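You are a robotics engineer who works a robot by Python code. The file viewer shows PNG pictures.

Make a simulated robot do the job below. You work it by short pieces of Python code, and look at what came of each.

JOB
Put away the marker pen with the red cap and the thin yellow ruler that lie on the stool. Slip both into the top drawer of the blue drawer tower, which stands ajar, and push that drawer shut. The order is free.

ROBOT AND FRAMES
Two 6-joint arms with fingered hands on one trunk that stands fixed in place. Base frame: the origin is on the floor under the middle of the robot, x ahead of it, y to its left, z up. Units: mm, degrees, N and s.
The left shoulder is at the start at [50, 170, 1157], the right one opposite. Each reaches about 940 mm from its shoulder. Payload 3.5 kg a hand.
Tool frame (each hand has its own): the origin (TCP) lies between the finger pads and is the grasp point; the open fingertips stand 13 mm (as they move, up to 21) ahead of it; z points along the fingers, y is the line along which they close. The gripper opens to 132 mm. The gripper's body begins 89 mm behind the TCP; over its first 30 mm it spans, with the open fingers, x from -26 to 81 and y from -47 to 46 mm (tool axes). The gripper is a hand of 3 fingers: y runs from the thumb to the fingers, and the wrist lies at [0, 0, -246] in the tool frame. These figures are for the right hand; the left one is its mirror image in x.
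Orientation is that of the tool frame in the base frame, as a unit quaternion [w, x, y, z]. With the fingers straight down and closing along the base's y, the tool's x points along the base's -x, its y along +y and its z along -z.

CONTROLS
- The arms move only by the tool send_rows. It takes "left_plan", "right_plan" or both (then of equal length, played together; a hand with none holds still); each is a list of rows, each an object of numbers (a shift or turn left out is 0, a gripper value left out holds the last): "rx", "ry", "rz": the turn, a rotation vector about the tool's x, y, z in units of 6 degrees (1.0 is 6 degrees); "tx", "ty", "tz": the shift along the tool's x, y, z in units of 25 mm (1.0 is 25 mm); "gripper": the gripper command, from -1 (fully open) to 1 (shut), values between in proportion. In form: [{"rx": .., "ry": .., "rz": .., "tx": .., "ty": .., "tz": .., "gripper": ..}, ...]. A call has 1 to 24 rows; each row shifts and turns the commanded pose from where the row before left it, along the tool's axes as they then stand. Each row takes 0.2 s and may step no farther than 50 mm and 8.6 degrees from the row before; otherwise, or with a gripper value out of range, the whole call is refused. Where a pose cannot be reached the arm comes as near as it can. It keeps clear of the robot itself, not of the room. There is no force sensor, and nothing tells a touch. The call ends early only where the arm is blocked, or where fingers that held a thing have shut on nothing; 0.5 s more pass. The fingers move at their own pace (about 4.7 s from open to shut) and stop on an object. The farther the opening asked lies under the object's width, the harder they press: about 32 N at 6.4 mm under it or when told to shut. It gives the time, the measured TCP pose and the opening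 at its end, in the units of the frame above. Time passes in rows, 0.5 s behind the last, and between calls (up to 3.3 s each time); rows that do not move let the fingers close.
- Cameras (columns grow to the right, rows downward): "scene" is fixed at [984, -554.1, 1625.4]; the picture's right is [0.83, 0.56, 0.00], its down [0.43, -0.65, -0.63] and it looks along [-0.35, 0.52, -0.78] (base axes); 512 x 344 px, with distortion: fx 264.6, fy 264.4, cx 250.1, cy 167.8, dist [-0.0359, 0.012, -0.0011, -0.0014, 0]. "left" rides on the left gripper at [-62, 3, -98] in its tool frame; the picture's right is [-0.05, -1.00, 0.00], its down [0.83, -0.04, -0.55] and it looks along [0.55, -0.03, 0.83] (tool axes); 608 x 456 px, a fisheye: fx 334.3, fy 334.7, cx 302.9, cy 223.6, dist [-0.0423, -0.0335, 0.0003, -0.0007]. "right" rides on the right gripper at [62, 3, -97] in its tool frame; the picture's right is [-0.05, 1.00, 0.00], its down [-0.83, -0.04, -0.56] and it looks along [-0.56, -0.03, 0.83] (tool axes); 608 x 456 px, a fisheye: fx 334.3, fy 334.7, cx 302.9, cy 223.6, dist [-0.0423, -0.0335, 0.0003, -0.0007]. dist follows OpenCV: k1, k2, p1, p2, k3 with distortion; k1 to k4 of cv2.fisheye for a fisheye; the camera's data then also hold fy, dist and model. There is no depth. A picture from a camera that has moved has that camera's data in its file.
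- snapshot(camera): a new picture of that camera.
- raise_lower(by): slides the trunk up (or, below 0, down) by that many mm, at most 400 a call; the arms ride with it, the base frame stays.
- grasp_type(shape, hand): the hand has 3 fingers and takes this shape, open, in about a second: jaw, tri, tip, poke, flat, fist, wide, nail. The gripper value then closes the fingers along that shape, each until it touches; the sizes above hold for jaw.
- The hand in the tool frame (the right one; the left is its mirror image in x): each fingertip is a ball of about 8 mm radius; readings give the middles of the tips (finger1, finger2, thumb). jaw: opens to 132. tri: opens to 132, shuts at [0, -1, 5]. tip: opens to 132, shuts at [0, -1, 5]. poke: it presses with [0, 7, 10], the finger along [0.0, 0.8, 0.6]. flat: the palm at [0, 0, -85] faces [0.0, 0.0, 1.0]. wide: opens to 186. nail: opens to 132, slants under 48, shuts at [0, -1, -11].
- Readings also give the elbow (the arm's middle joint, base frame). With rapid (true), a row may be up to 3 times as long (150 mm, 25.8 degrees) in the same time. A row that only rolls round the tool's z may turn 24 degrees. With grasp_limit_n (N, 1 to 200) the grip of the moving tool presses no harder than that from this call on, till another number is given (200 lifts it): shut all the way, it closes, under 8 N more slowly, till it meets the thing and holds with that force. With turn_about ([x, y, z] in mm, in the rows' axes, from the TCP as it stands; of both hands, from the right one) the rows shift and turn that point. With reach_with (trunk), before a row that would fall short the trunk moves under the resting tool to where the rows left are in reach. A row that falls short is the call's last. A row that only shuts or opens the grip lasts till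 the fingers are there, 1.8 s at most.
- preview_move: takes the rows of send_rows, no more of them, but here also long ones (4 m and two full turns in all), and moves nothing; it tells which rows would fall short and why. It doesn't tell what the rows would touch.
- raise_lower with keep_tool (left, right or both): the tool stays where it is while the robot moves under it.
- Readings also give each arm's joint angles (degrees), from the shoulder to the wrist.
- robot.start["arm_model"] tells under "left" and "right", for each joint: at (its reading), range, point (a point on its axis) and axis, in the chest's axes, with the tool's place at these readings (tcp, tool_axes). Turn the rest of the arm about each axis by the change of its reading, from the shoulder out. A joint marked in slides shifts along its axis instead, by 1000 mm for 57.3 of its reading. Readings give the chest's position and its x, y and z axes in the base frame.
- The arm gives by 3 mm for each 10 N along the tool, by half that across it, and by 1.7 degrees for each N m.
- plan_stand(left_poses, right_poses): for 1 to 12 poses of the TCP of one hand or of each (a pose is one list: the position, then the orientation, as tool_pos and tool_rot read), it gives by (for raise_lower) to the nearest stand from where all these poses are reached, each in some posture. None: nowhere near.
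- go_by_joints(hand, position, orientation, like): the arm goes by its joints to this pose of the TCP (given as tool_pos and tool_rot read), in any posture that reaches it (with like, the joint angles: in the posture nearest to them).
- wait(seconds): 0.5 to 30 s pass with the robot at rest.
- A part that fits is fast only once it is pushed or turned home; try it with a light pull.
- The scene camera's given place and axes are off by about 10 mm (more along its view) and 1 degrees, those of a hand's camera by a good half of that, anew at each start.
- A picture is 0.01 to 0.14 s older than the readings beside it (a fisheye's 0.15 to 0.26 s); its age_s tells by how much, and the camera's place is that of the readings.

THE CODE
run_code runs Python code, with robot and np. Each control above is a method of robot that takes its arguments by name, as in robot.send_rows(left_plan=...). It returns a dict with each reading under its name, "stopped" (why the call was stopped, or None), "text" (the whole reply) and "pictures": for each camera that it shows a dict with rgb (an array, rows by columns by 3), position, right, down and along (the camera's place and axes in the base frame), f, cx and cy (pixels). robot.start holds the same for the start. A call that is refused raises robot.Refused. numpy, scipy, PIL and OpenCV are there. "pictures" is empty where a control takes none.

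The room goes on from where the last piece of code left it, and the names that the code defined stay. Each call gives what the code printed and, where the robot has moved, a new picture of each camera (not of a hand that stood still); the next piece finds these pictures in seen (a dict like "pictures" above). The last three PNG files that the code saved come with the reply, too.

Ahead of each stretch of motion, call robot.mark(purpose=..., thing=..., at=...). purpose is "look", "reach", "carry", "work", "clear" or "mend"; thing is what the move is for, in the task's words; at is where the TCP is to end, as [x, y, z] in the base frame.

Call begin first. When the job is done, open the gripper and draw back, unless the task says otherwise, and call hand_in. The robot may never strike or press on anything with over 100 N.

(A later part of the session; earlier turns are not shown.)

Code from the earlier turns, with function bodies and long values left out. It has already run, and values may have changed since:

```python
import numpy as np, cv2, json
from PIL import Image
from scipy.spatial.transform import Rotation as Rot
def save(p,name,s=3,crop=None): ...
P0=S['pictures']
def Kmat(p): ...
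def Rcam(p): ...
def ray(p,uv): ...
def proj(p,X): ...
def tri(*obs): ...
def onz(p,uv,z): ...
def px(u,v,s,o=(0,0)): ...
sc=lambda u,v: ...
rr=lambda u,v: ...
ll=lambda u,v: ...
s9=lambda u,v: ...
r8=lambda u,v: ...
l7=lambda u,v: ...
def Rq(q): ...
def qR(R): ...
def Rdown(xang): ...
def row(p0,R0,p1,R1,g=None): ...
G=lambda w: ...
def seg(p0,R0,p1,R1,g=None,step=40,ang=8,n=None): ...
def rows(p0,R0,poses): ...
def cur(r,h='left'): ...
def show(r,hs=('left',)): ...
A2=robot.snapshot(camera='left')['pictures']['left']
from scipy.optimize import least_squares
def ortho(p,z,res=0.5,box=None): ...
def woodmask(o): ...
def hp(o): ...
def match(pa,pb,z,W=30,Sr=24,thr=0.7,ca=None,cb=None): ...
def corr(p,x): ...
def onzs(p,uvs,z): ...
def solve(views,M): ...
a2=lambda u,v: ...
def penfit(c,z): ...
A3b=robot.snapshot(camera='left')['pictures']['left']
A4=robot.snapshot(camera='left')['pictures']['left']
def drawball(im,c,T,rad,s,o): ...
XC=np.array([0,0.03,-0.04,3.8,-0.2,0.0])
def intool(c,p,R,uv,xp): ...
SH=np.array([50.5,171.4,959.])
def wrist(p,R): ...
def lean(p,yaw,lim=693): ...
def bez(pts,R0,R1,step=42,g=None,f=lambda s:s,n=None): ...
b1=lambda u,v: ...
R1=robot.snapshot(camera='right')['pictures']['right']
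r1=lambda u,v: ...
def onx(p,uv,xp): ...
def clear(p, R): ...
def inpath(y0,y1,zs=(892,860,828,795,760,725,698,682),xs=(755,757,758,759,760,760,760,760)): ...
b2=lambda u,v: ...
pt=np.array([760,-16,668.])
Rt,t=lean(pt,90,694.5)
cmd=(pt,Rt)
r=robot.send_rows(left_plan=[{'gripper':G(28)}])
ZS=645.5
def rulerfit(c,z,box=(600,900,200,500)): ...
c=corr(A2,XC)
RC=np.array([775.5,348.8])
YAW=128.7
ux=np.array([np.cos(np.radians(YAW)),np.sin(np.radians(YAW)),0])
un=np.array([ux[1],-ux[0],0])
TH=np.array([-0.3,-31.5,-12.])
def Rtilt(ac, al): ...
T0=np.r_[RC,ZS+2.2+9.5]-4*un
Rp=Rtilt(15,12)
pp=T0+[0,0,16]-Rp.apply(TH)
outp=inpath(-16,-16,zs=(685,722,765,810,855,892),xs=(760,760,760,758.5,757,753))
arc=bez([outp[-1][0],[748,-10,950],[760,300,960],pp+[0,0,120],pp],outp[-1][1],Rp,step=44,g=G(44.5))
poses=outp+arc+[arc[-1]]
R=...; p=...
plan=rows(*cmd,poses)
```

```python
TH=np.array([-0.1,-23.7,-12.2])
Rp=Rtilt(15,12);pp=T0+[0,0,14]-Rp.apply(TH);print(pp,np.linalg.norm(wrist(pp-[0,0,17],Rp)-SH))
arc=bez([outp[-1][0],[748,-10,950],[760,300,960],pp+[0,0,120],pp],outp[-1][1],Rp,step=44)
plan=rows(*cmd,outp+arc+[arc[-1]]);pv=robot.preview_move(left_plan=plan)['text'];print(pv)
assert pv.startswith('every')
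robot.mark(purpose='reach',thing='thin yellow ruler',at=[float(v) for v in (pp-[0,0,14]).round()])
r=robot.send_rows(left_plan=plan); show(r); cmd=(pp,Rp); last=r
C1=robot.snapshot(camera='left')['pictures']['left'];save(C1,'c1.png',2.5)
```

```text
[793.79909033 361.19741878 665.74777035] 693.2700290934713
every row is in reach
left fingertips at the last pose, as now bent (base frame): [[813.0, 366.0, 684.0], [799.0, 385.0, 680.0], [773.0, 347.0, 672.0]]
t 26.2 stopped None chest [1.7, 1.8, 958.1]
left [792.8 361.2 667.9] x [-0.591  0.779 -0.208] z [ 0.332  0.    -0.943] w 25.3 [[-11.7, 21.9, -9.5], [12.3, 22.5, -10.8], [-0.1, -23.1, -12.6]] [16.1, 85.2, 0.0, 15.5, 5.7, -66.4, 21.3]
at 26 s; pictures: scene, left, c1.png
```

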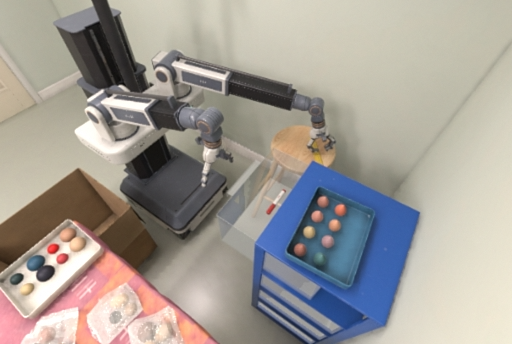

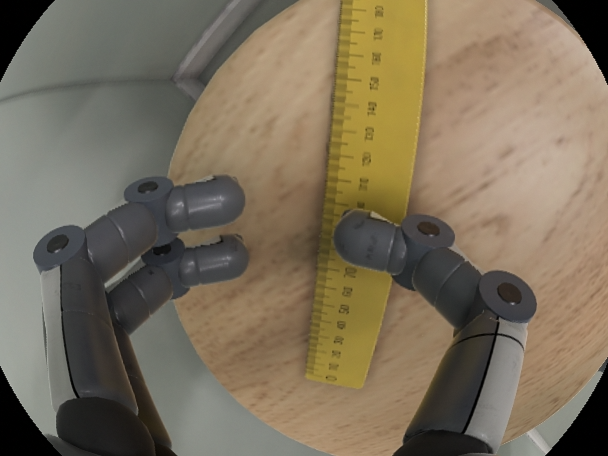

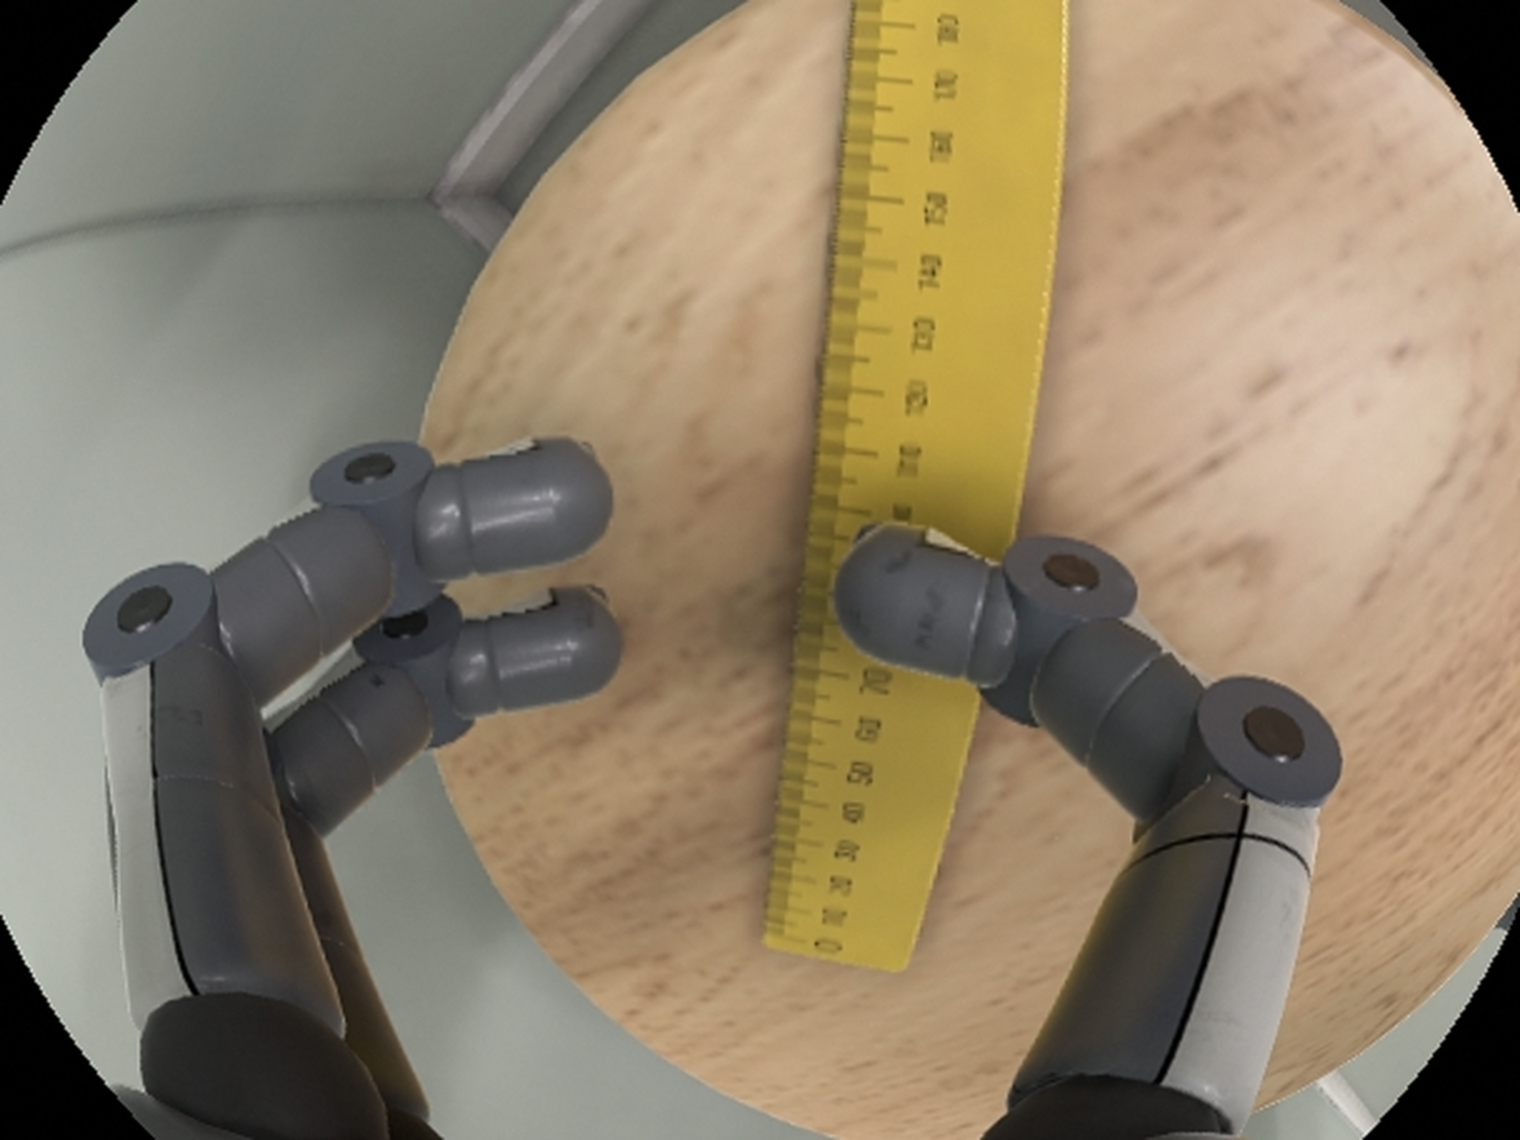

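```python
cc=corr(C1,XC);c1=lambda u,v:(cc,px(u,v,2.5))
marks={180:(948,28),150:(935,209),120:(916,397),70:(876,680),50:(860,773),0:(828,946)}
for z in (645,647,649,651):
    Q=[onz(*c1(*q),z) for q in marks.values()];print(z,[round(float(np.linalg.norm(q-Q[-1])),1) for q in Q], (Q[-1]+(Q[0]-Q[-1])*100/180).round(1))
p,R=cur(last);print('thumb',(p+R.apply(TH)).round(1), 'cmd',(cmd[0]+cmd[1].apply(TH)).round(1))
```

```text
645 [176.8, 146.6, 117.4, 68.5, 48.6, 0.0] [776.5 347.6 645. ]
647 [174.0, 144.3, 115.6, 67.4, 47.8, 0.0] [776.8 347.1 647. ]
649 [171.2, 142.0, 113.7, 66.3, 47.0, 0.0] [777.1 346.5 649. ]
651 [168.5, 139.7, 111.8, 65.2, 46.2, 0.0] [777.4 346.  651. ]
thumb [771.4 346.3 673.3] cmd [772.4 346.3 671.2]
at 26 s; pictures: none, as the robot has not moved
```

```python
Tc=cmd[0]+cmd[1].apply(TH)-[0,0,19]
rad=np.r_[RC-SH[:2],0];rad/=np.linalg.norm(rad)
Te=Tc-62*rad;Rd=Rtilt(10,4)
poses=[(Tc+[0,0,h]-Rp.apply(TH),Rp,None) for h in (11,5,2,0)]
r=robot.send_rows(left_plan=rows(*cmd,poses)); show(r); cmd=poses[-1][:2];print('cmd',cmd[0])
poses=[(T-R.apply(TH),R,None) for T,R,g in bez([Tc,Te],Rp,Rd,n=7)];poses.append(poses[-1])
robot.mark(purpose='work',thing='thin yellow ruler',at=[float(v) for v in poses[-1][0].round()])
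r=robot.send_rows(left_plan=rows(*cmd,poses)); show(r); cmd=poses[-1][:2]; last=r;print('cmd',cmd[0])
C2=robot.snapshot(camera='left')['pictures']['left'];print(rulerfit(corr(C2,XC),ZS+2))
```

```text
t 27.5 stopped None chest [0.1, -0.3, 959.5]
left [793.1 359.7 653.2] x [-0.592  0.778 -0.211] z [ 0.33  -0.005 -0.944] w 27.3 [[-11.7, 21.9, -9.5], [12.3, 22.5, -10.8], [0.2, -21.1, -14.0]] [16.1, 84.1, 0.0, 15.6, 5.9, -65.6, 21.2]
cmd [793.79909033 361.19741878 646.74777035]
t 29.6 stopped None chest [0.2, -0.2, 959.4]
left [733.5 348.  653.9] x [-0.62   0.781 -0.073] z [ 0.178  0.049 -0.983] w 28.4 [[-11.7, 21.9, -9.5], [12.3, 22.5, -10.8], [0.3, -24.6, -12.1]] [14.5, 84.6, 0.0, 14.0, -0.2, -74.0, 24.3]
cmd [732.39975697 347.00951292 644.32008583]
[702.7 346.  182.8  74.6 142.7]
at 30 s; pictures: scene, left
```

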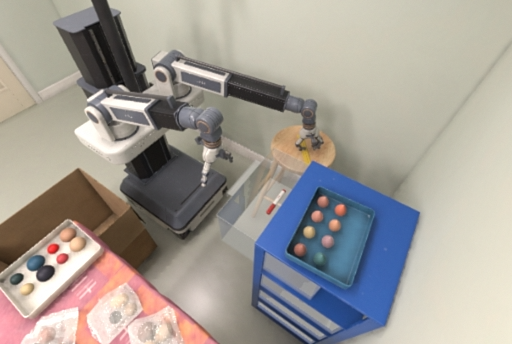

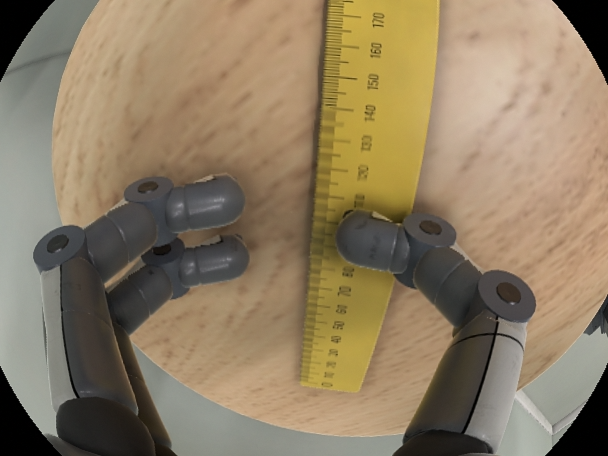

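```python
S3=robot.snapshot(camera='scene')['pictures']['scene'];R3=robot.snapshot(camera='right')['pictures']['right']
def pair(a,b,crop,s,name):
    f=lambda p:cv2.resize(p['rgb'][crop[1]:crop[3],crop[0]:crop[2]],None,fx=s,fy=s,interpolation=cv2.INTER_CUBIC)
    A,B=f(a),f(b);D=np.clip(128+2*(B.astype(int)-A),0,255).astype(np.uint8);Image.fromarray(np.hstack([A,B,D])).save(name)
pair(P0['scene'],S3,(240,115,345,230),5,'d1.png');pair(R1,R3,(390,20,608,310),2.5,'d2.png')
Image.fromarray(np.hstack([ortho(corr(v,XC),ZS+1) for v in (C1,C2)])).save('o.png')
for v in (C1,C2):
    ca,cb_=corr(A2,XC),corr(v,XC);m=match(A2,v,ZS,Sr=40,thr=0.6,ca=ca,cb=cb_)
    if m:
        a=onzs(ca,[t[0] for t in m],ZS)
        for z in (643,645.5,648,651):
            b=onzs(cb_,[t[1] for t in m],z);d=b-a;print(len(m),z,np.median(d,0).round(1),np.median(abs(d-np.median(d,0)),0).round(2))
```

```text
28 643 [ 4.3 -0.3 -2.5] [2.74 1.35 0.  ]
28 645.5 [ 6.3 -0.2  0. ] [3.82 1.59 0.  ]
28 648 [8.1 0.1 2.5] [4.73 2.01 0.  ]
28 651 [10.3  0.5  5.5] [5.83 2.42 0.  ]
27 643 [-3.2  2.7 -2.5] [0.75 0.52 0.  ]
27 645.5 [-0.7 -0.1  0. ] [0.3  0.48 0.  ]
27 648 [ 1.7 -3.2  2.5] [1.24 1.33 0.  ]
27 651 [ 4.5 -7.   5.5] [2.6  2.35 0.  ]
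at 34 s; pictures: d1.png, d2.png, o.png
```

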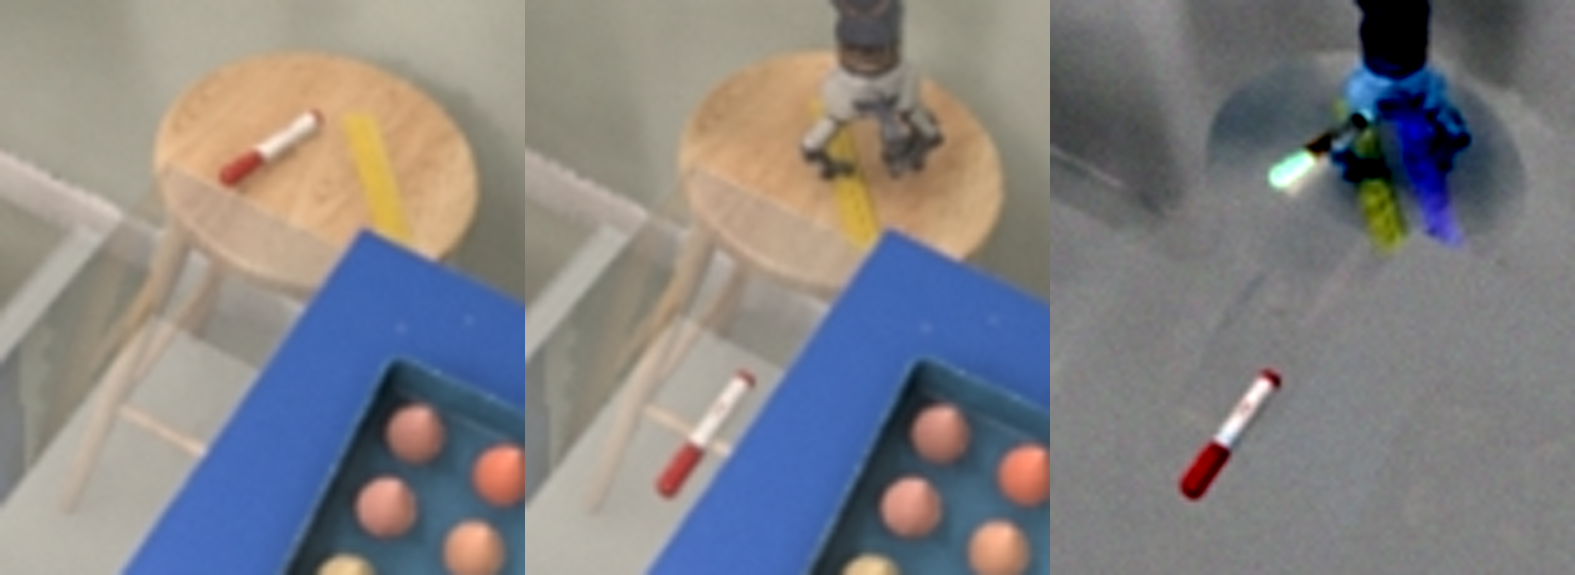

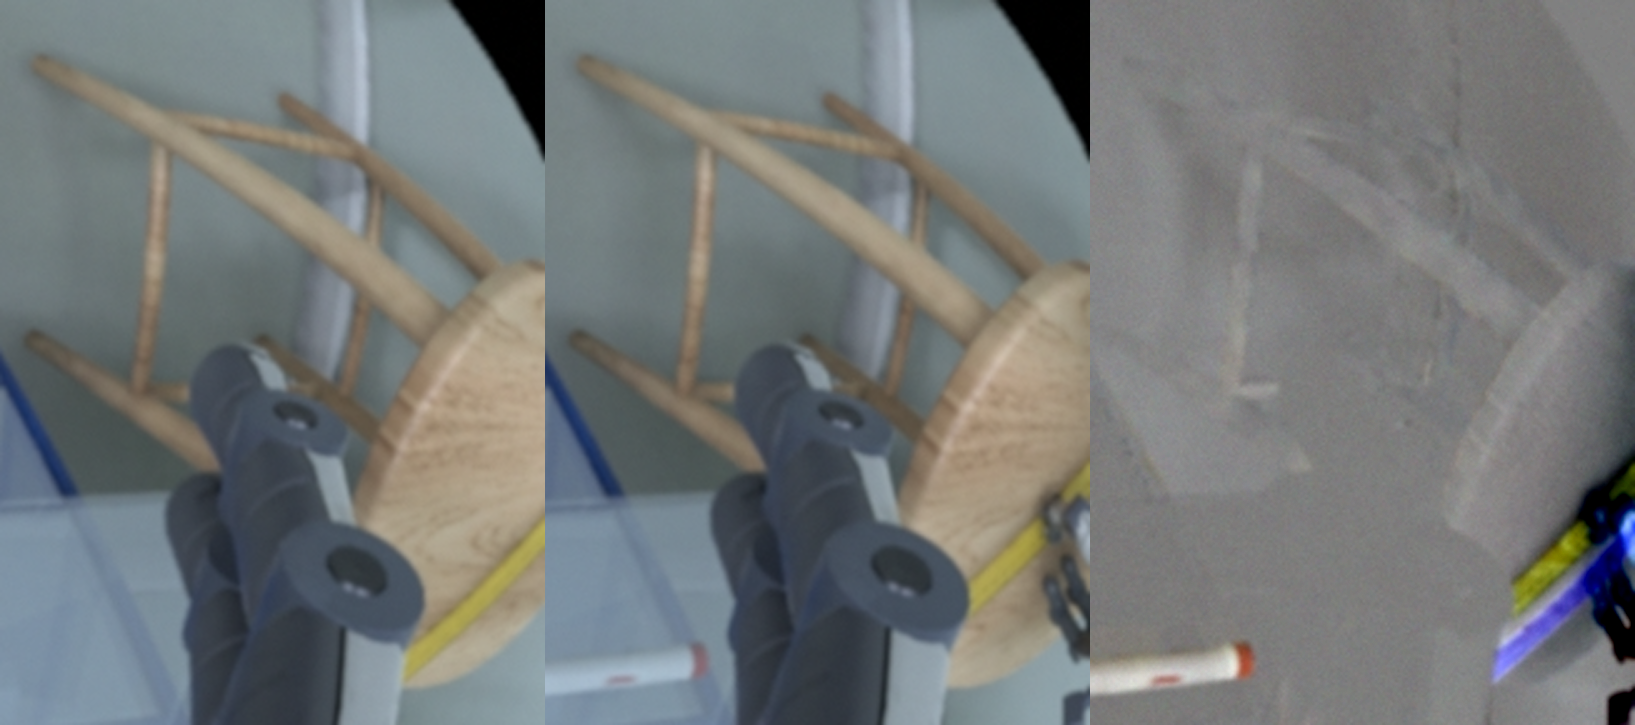

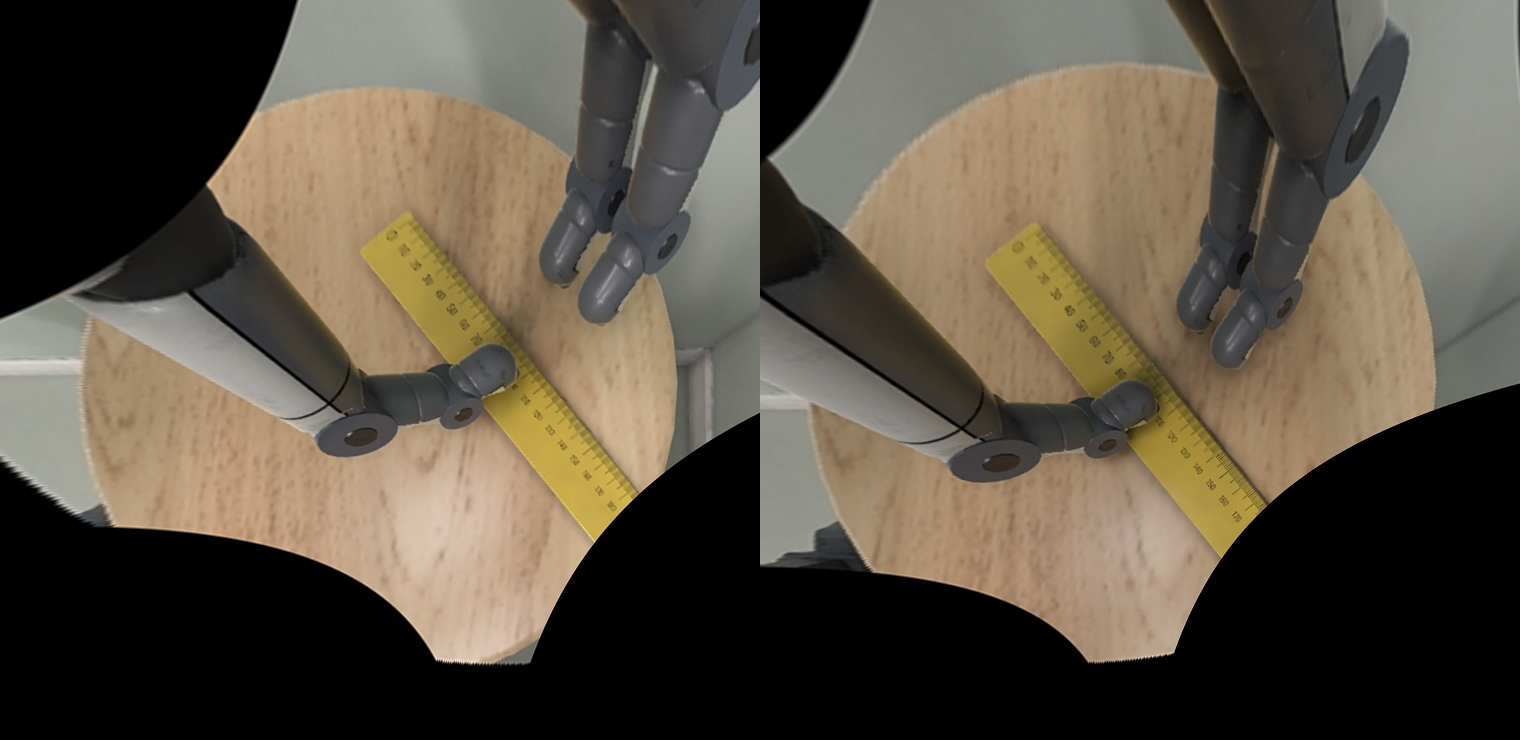

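```python
ref=corr(A2,XC)
def pnp(v,z0=ZS):
    c=corr(v,XC)
    for it in range(2):
        m=match(A2,v,ZS,Sr=30,thr=0.65,ca=ref,cb=c);a=onzs(ref,[t[0] for t in m],ZS);uv=np.array([t[1] for t in m]);c0=corr(v,XC)
        s=least_squares(lambda d:np.r_[(onzs(corr(c0,d),uv,ZS)-a)[:,:2].ravel()/0.4,d[:3]/0.3,d[3:]/5],np.zeros(6),loss='soft_l1');c=corr(c0,s.x)
    print(len(m),'shift',(c['position']-c0['position']).round(1),s.x[:3].round(2),'cam',c['position'].round(1),np.sqrt(np.mean(s.fun**2)).round(2));return c
k3,k4,kC1,kC2=pnp(A3b),pnp(A4),pnp(C1),pnp(C2)
print('zero mark',tri((k4,px(1010,672,9,(120,300))),(kC1,px(828,946,2.5))),'50',tri((k4,px(440,402,9,(120,300))),(kC1,px(860,773,2.5))),tri((k4,px(300,325,9,(120,300))),(kC1,px(860,773,2.5))))
print('corner',tri((k4,px(1238,595,9,(120,300))),(kC1,px(908,970,2.5)),(ref,px(600,708,4,(70,0)))))
for z in (646,648,650): print(z,np.linalg.norm(onz(kC1,px(948,28,2.5),z)-onz(kC1,px(828,946,2.5),z)),[ (onz(k,uv,z)@un).round(1) for k,uv in ((k4,px(700,345,9,(120,300))),(k4,px(250,445,12,(0,180))),(kC1,px(1040,350,2.5)))],'low',[(onz(k4,uv,ZS)@un).round(1) for uv in (px(715,315,9,(120,300)),px(280,412,12,(0,180)))])
p,R=cur(last);print(R.inv().apply(np.array(C2['position'])-p), Rdown(75.2).inv().apply(np.array(A4['position'])-[658.3,331.8,644.9]))
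save(C2,'c1.png',2.5)
```

```text
57 shift [ 0.7 -0.4 -0.1] [-0.14 -0.1  -0.15] cam [640.2 272.9 789.3] 0.34
49 shift [0.5 0.3 2.1] [-0.13 -0.1  -0.14] cam [641.2 272.2 744.9] 0.87
35 shift [ 1.3 -0.5  9.5] [ 0.17 -0.12  0.6 ] cam [798.1 312.6 781. ] 0.71
26 shift [ 1.6 -2.1  1.8] [ 0.11 -0.22 -0.01] cam [755.  293.  753.2] 0.68
zero mark (array([714.4, 427.5, 650.3]), [0.2, 0.2]) 50 (array([742.1, 394.4, 647.1]), [3.7, 3.7]) (array([745.7, 388.4, 650.3]), [0.2, 0.2])
corner (array([696.3, 419.8, 649.7]), [0.4, 0.7, 0.7])
646 188.67845665661423 [np.float64(811.8), np.float64(811.9), np.float64(805.5)] low [np.float64(809.0), np.float64(809.0)]
648 185.88348151922156 [np.float64(809.0), np.float64(809.1), np.float64(805.7)] low [np.float64(809.0), np.float64(809.0)]
650 183.08850638182884 [np.float64(806.1), np.float64(806.2), np.float64(805.9)] low [np.float64(809.0), np.float64(809.0)]
[-60.35313499   2.59569728 -94.97521494] [-62.01796647   2.11230559 -98.        ]
at 34 s; pictures: c1.png
```

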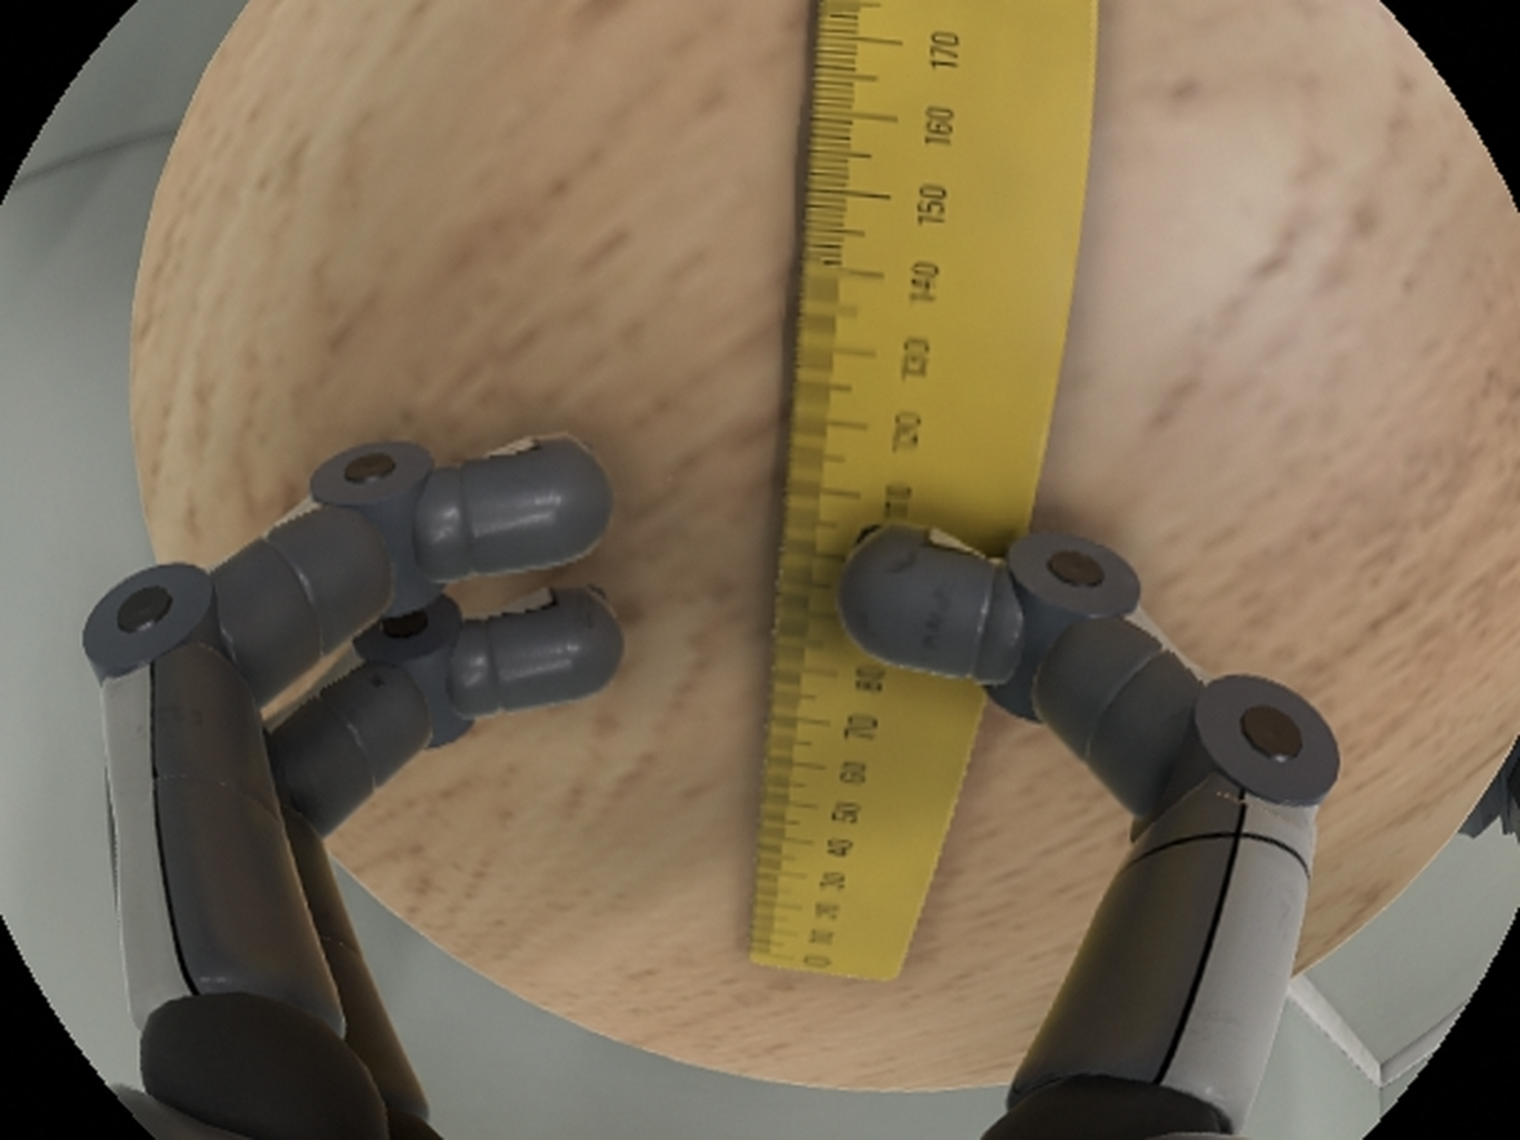

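```python
k=lambda u,v,z:onz(kC2,px(u,v,2.5),z)
near=[k(1097,20,650.2),k(1060,380,650.2),k(935,850,650.2)];far=[k(819,20,649),k(793,400,649),k(760,850,649)]
for a in (near,far):
    d=a[2]-a[0];print(np.degrees(np.arctan2(d[1],d[0])).round(1),[(q@un).round(1) for q in a])
end=(k(750,962,649)+k(897,980,650.2))/2;d=(near[2]-near[0])+(far[2]-far[0]);d/=np.linalg.norm(d);YAW2=np.degrees(np.arctan2(d[1],d[0]));n2=np.array([d[1],-d[0],0])
C=end-104*d;C+=n2*((near[1]+far[1])@n2/2-C@n2);print(end,C,YAW2,np.linalg.norm(C[:2]-SH[:2]))
pg=np.r_[(C+1.0*n2)[:2],654.];Rg=Rdown(YAW2)
up=(cmd[0]+[0,0,10],cmd[1],None);up2=(cmd[0]+[-3,-2,16],cmd[1],G(45))
poses=[up,up2]+seg(up2[0],up2[1],pg+[0,0,3],Rg,n=3)+[(pg,Rg,None),(pg,Rg,None)]
robot.mark(purpose='reach',thing='thin yellow ruler',at=[float(pg[0].round()),float(pg[1].round()),643.])
r=robot.send_rows(left_plan=rows(*cmd,poses)); show(r); cmd=poses[-1][:2]; last=r;print('cmd',cmd[0])
C3=robot.snapshot(camera='left')['pictures']['left'];save(C3,'c1.png',2.5)
```

```text
128.4 [np.float64(749.6), np.float64(749.1), np.float64(750.3)]
129.2 [np.float64(783.5), np.float64(783.3), np.float64(782.4)]
[648.15705249 415.33808836 649.6       ] [713.6810543  334.57400828 649.6       ] 128.78742518693565 682.9603705625356
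t 35.4 stopped None chest [2.0, 0.5, 958.8]
left [713.3 336.4 656.1] x [-0.627  0.779 -0.004] z [ 0.003 -0.004 -1.   ] w 42.9 [[-11.0, 31.3, -10.0], [12.0, 29.9, -11.0], [0.4, -32.4, -12.3]] [14.1, 85.3, 0.0, 15.2, 0.1, -85.2, 24.6]
cmd [714.46052977 335.20044103 654.        ]
at 35 s; pictures: scene, left, c1.png
```

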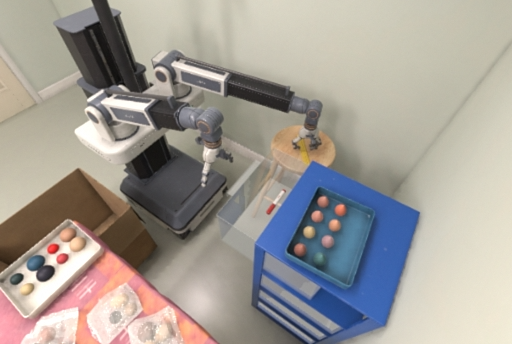

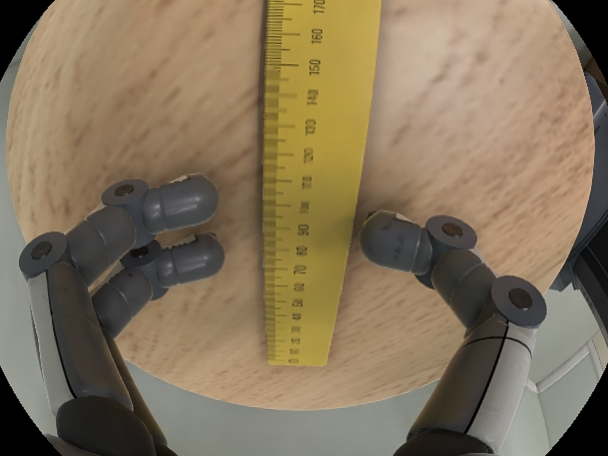

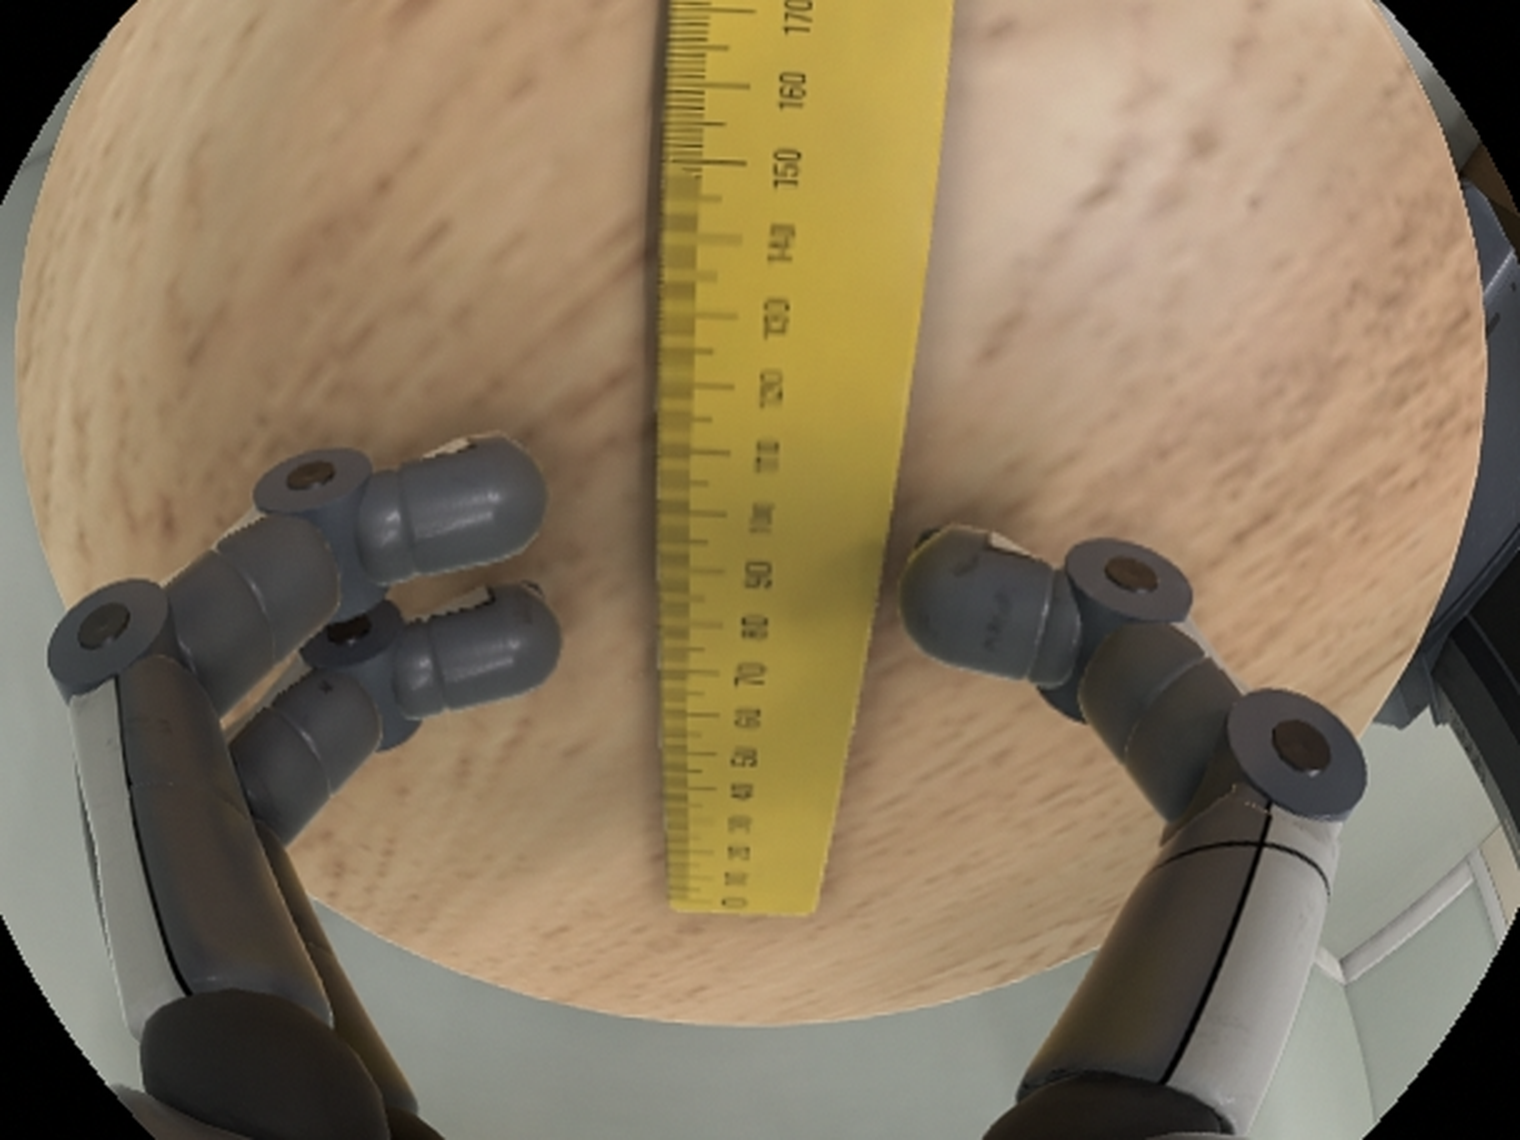

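```python
c3_=corr(C3,XC);p,R=cur(last)
def intoolz(c,p,R,uv,zp):
    o,d=ray(c,uv);o=R.inv().apply(o-p);d=R.inv().apply(d);return (o+d*(zp-o[2])/d[2]).round(1)
print(R.inv().apply(np.array(C3['position'])-p))
for zp in (4,6,8): print(zp,'near',[intoolz(c3_,p,R,px(*q,2.5),zp) for q in [(952,20),(897,480),(820,900)]],'far',[intoolz(c3_,p,R,px(*q,2.5),zp) for q in [(668,20),(657,480),(669,900)]], np.linalg.norm(intoolz(c3_,p,R,px(793,90,2.5),zp)-intoolz(c3_,p,R,px(751,674,2.5),zp)))
print('tips inner',[intoolz(c3_,p,R,px(*q,2.5),z) for q,z in [((548,495),-11),((562,640),-11),((901,595),-12)]])
kC3=pnp(C3)
```

```text
[-63.02119936   2.64749303 -97.11940698]
4 near [array([-73.2, -23.4,   4. ]), array([-10., -23.,   4.]), array([ 93.4, -22.6,   4. ])] far [array([-70.4,   9.7,   4. ]), array([-8.3, 10.1,  4. ]), array([95.4, 10.7,  4. ])] 88.10363216122249
6 near [array([-73.4, -23.9,   6. ]), array([ -9. , -23.4,   6. ]), array([ 96.5, -23. ,   6. ])] far [array([-70.5,  10. ,   6. ]), array([-7.2, 10.4,  6. ]), array([98.6, 10.9,  6. ])] 89.90355944010227
8 near [array([-73.6, -24.3,   8. ]), array([ -7.9, -23.9,   8. ]), array([ 99.6, -23.4,   8. ])] far [array([-70.7,  10.2,   8. ]), array([-6.1, 10.6,  8. ]), array([101.7,  11.1,   8. ])] 91.50442612245595
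tips inner [array([-13.9,  21.9, -11. ]), array([  8.6,  22. , -11. ]), array([ -2. , -22.4, -12. ])]
46 shift [ 0.9 -0.9  1.4] [ 0.18 -0.08  0.17] cam [752.8 285.7 754.8] 1.1
at 35 s; pictures: none, as the robot has not moved
```

```python
q=cmd[0]-6.2*n2
poses=[(np.r_[q[:2],z],Rg,None) for z in (652,648,644.5,642.2)]
r=robot.send_rows(left_plan=rows(*cmd,poses)); show(r); cmd=poses[-1][:2]
C4=robot.snapshot(camera='left')['pictures']['left']
r=robot.send_rows(left_plan=[{'gripper':1}],grasp_limit_n=5); show(r); last=r
C5=robot.snapshot(camera='left')['pictures']['left'];save(C4,'c1.png',4,(130,120,480,320));save(C5,'c2.png',4,(130,120,480,320))
```

```text
t 36.4 stopped None chest [1.6, 0.4, 958.9]
left [709.7 332.1 647. ] x [-0.625  0.781 -0.002] z [ 0.005  0.002 -1.   ] w 43.2 [[-11.8, 30.6, -11.0], [12.2, 30.6, -11.7], [0.4, -32.4, -12.3]] [13.8, 84.5, 0.0, 14.9, 0.1, -84.1, 24.9]
t 37.8 stopped None chest [1.7, 0.3, 958.8]
left [710.6 331.  644.8] x [-0.625  0.781 -0.002] z [ 0.005  0.002 -1.   ] w 28.9 [[-12.1, 20.4, -11.0], [12.0, 20.6, -11.7], [0.5, -23.7, -12.7]] [13.8, 84.5, 0.0, 14.9, 0.1, -84.2, 24.9]
at 38 s; pictures: scene, left, c1.png, c2.png
```

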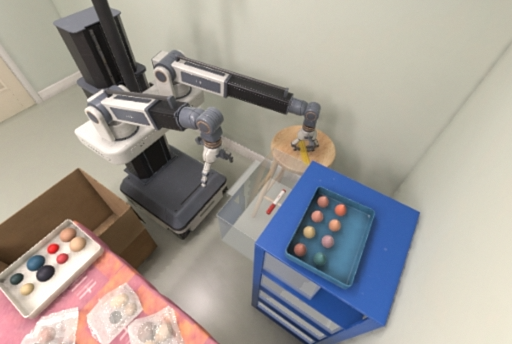

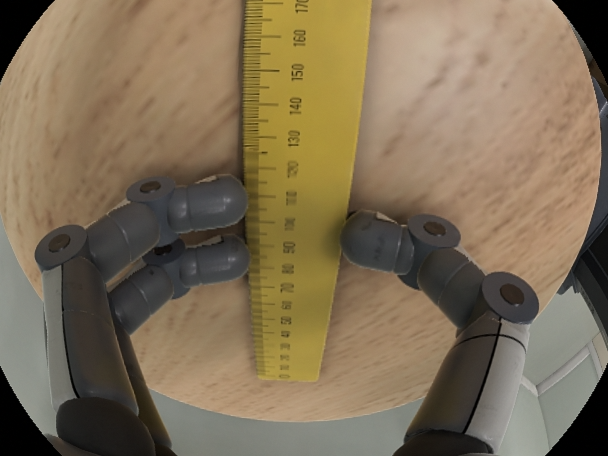

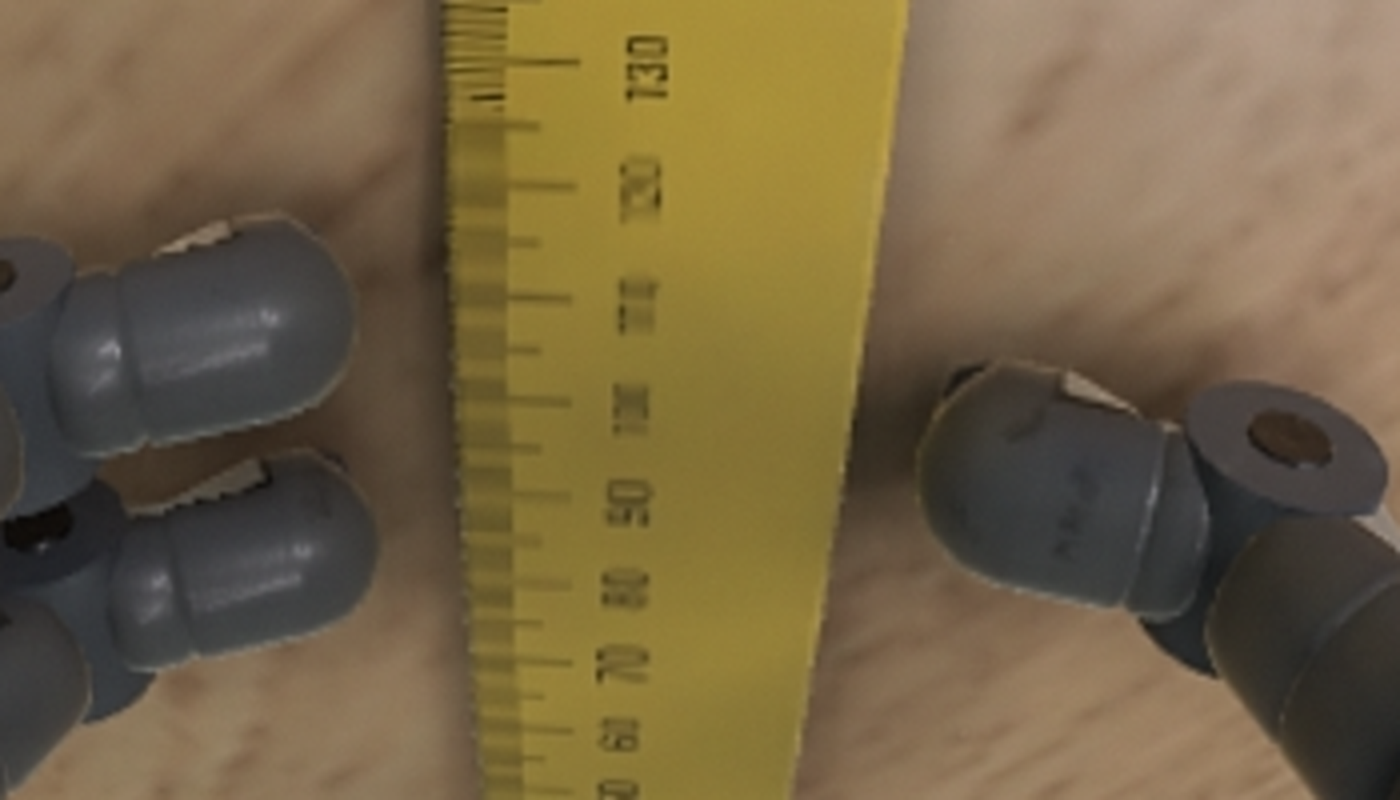

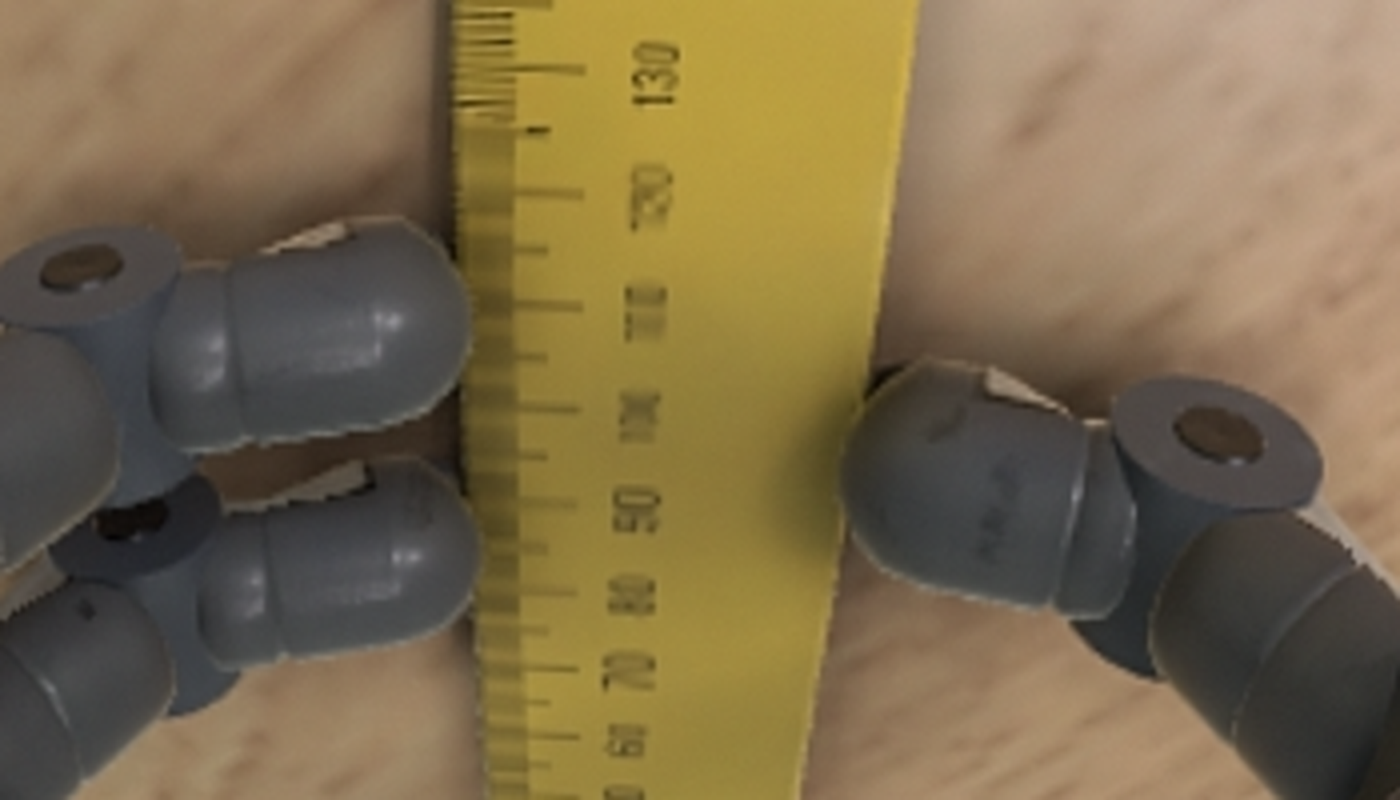

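```python
robot.mark(purpose='carry',thing='thin yellow ruler',at=[755,-60,685])
poses=[(cmd[0]+[0,0,h],Rg,None) for h in (4,10,18,26,36,48)]
r=robot.send_rows(left_plan=rows(*cmd,poses)); show(r); cmd=poses[-1][:2]; last=r
C6=robot.snapshot(camera='left')['pictures']['left'];save(C6,'c2.png',4,(130,120,480,320))
```

```text
t 39.6 stopped None chest [2.0, 0.5, 958.8]
left [708.5 332.  692.2] x [-0.625  0.781 -0.004] z [ 0.004 -0.002 -1.   ] w 27.3 [[-12.1, 20.4, -11.0], [12.0, 20.6, -11.7], [-0.5, -23.9, -11.8]] [13.8, 88.4, 0.0, 14.7, 0.1, -88.2, 24.9]
at 40 s; pictures: scene, left, c2.png
```

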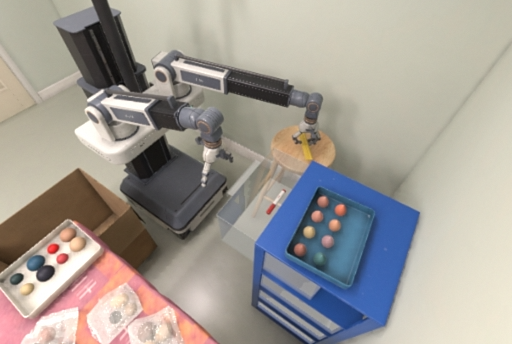

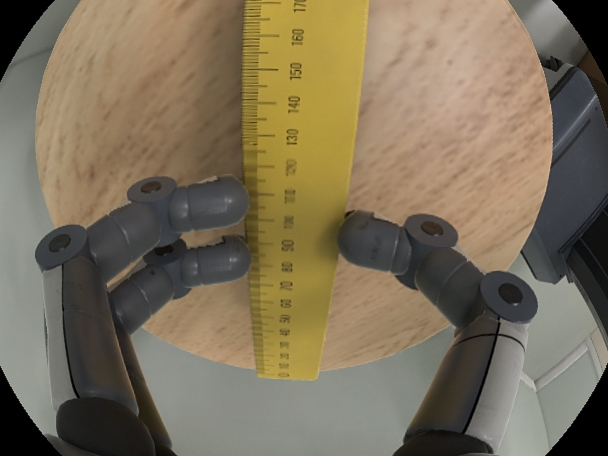

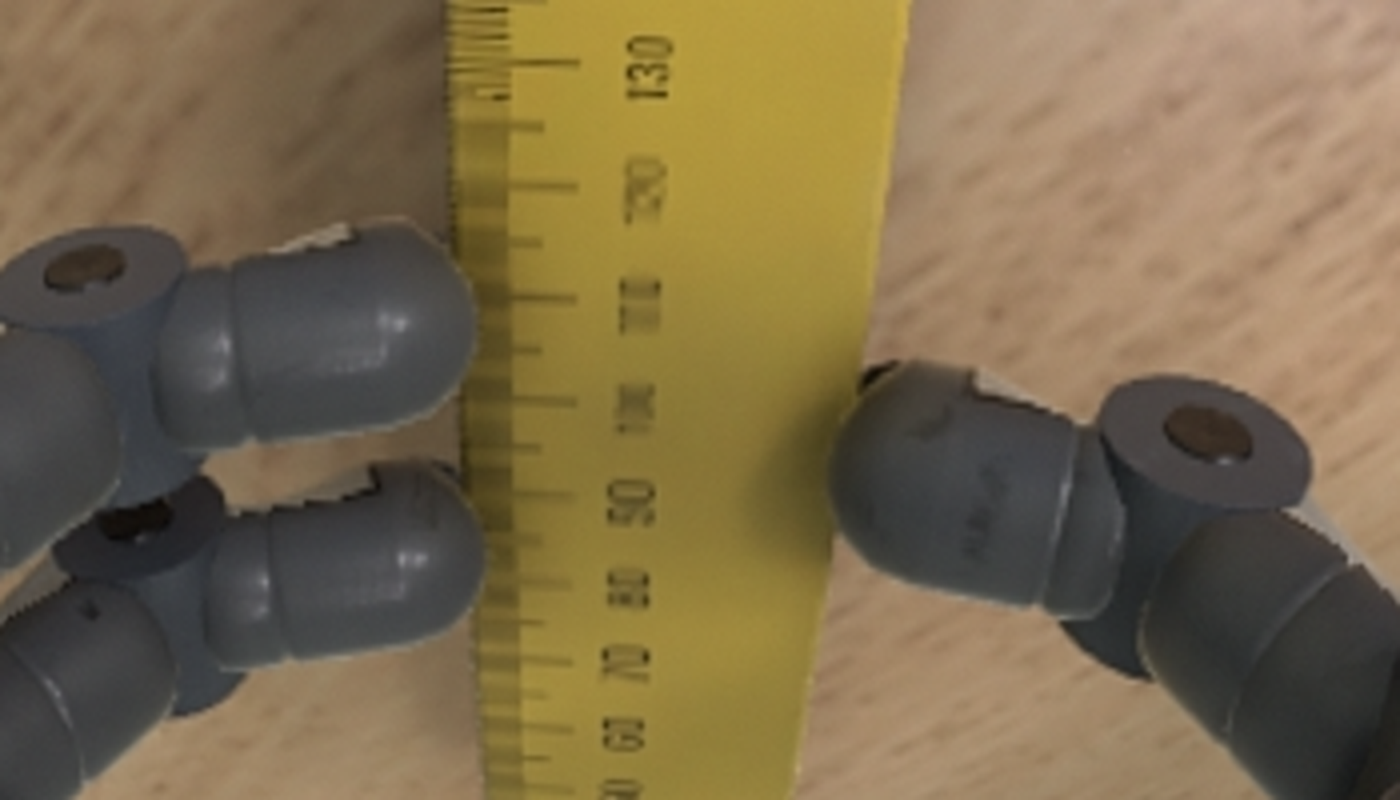

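```python
def lean2(p,lim=695,side=2):
    for t in np.arange(0,40,0.1):
        R=Rot.from_euler('x',-side,degrees=True)*Rot.from_euler('y',-t,degrees=True)*Rdown(90)
        if np.linalg.norm(wrist(p,R)-SH)<=lim: return R,t
down=[]
for z,xx in zip((890,858,826,794,760,728,704,694),(757,759,760.5,761,760,757,755,754.5)):
    p=np.array([xx,-50,z],float);R,t=lean2(p);down.append((p,R,None));print(p,round(t,1),wrist(p,R).round(),clear(p,R))
pe=np.array([755,-47,908.]);Re,t=lean2(pe)
arc=bez([cmd[0],[705,325,900],[705,270,950],[745,0,940],pe],cmd[1],Re,step=36)
for p,R,g in arc: print(p.round(),round(np.linalg.norm(wrist(p,R)-SH)),(p+R.apply([-105,0,0])).round())
plan=rows(*cmd,arc);print(len(plan),robot.preview_move(left_plan=rows(*cmd,arc+down)[:24])['text'])
```

```text
[757. -50. 890.] 15.8 [ 690.  -42. 1127.] (45, 45)
[759. -50. 858.] 14.5 [ 697.  -42. 1096.] (26, 26)
[760.5 -50.  826. ] 13.4 [ 703.  -42. 1065.] (16, 19)
[761. -50. 794.] 12.5 [ 708.  -42. 1034.] (17, 19)
[760. -50. 760.] 11.6 [ 710.  -42. 1001.] (17, 35)
[757. -50. 728.] 10.6 [712. -42. 970.] (14, 43)
[755. -50. 704.] 10.1 [712. -42. 946.] (13, 49)
[754.5 -50.  694. ] 10.1 [711. -42. 936.] (12, 54)
[709. 331. 708.] 675 [773. 247. 709.]
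[709. 328. 744.] 670 [769. 242. 745.]
[708. 323. 780.] 666 [764. 234. 782.]
[708. 313. 814.] 664 [760. 222. 817.]
[709. 298. 847.] 662 [757. 205. 850.]
[710. 276. 875.] 662 [754. 181. 879.]
[713. 247. 896.] 662 [752. 150. 900.]
[717. 215. 911.] 662 [752. 116. 916.]
[721. 181. 921.] 663 [751.  80. 926.]
[725. 145. 927.] 665 [751.  44. 931.]
[730. 110. 929.] 668 [752.   7. 934.]
[735.  74. 930.] 672 [752. -29. 934.]
[741.  39. 928.] 678 [753. -65. 932.]
[746.   4. 923.] 684 [ 753. -101.  928.]
[752. -31. 915.] 692 [ 754. -136.  919.]
[755. -47. 908.] 695 [ 755. -152.  912.]
16 every row is in reach
left fingertips at the last pose, as now bent (base frame): [[773.0, -61.0, 710.0], [773.0, -37.0, 709.0], [728.0, -50.0, 702.0]]
at 40 s; pictures: scene
```

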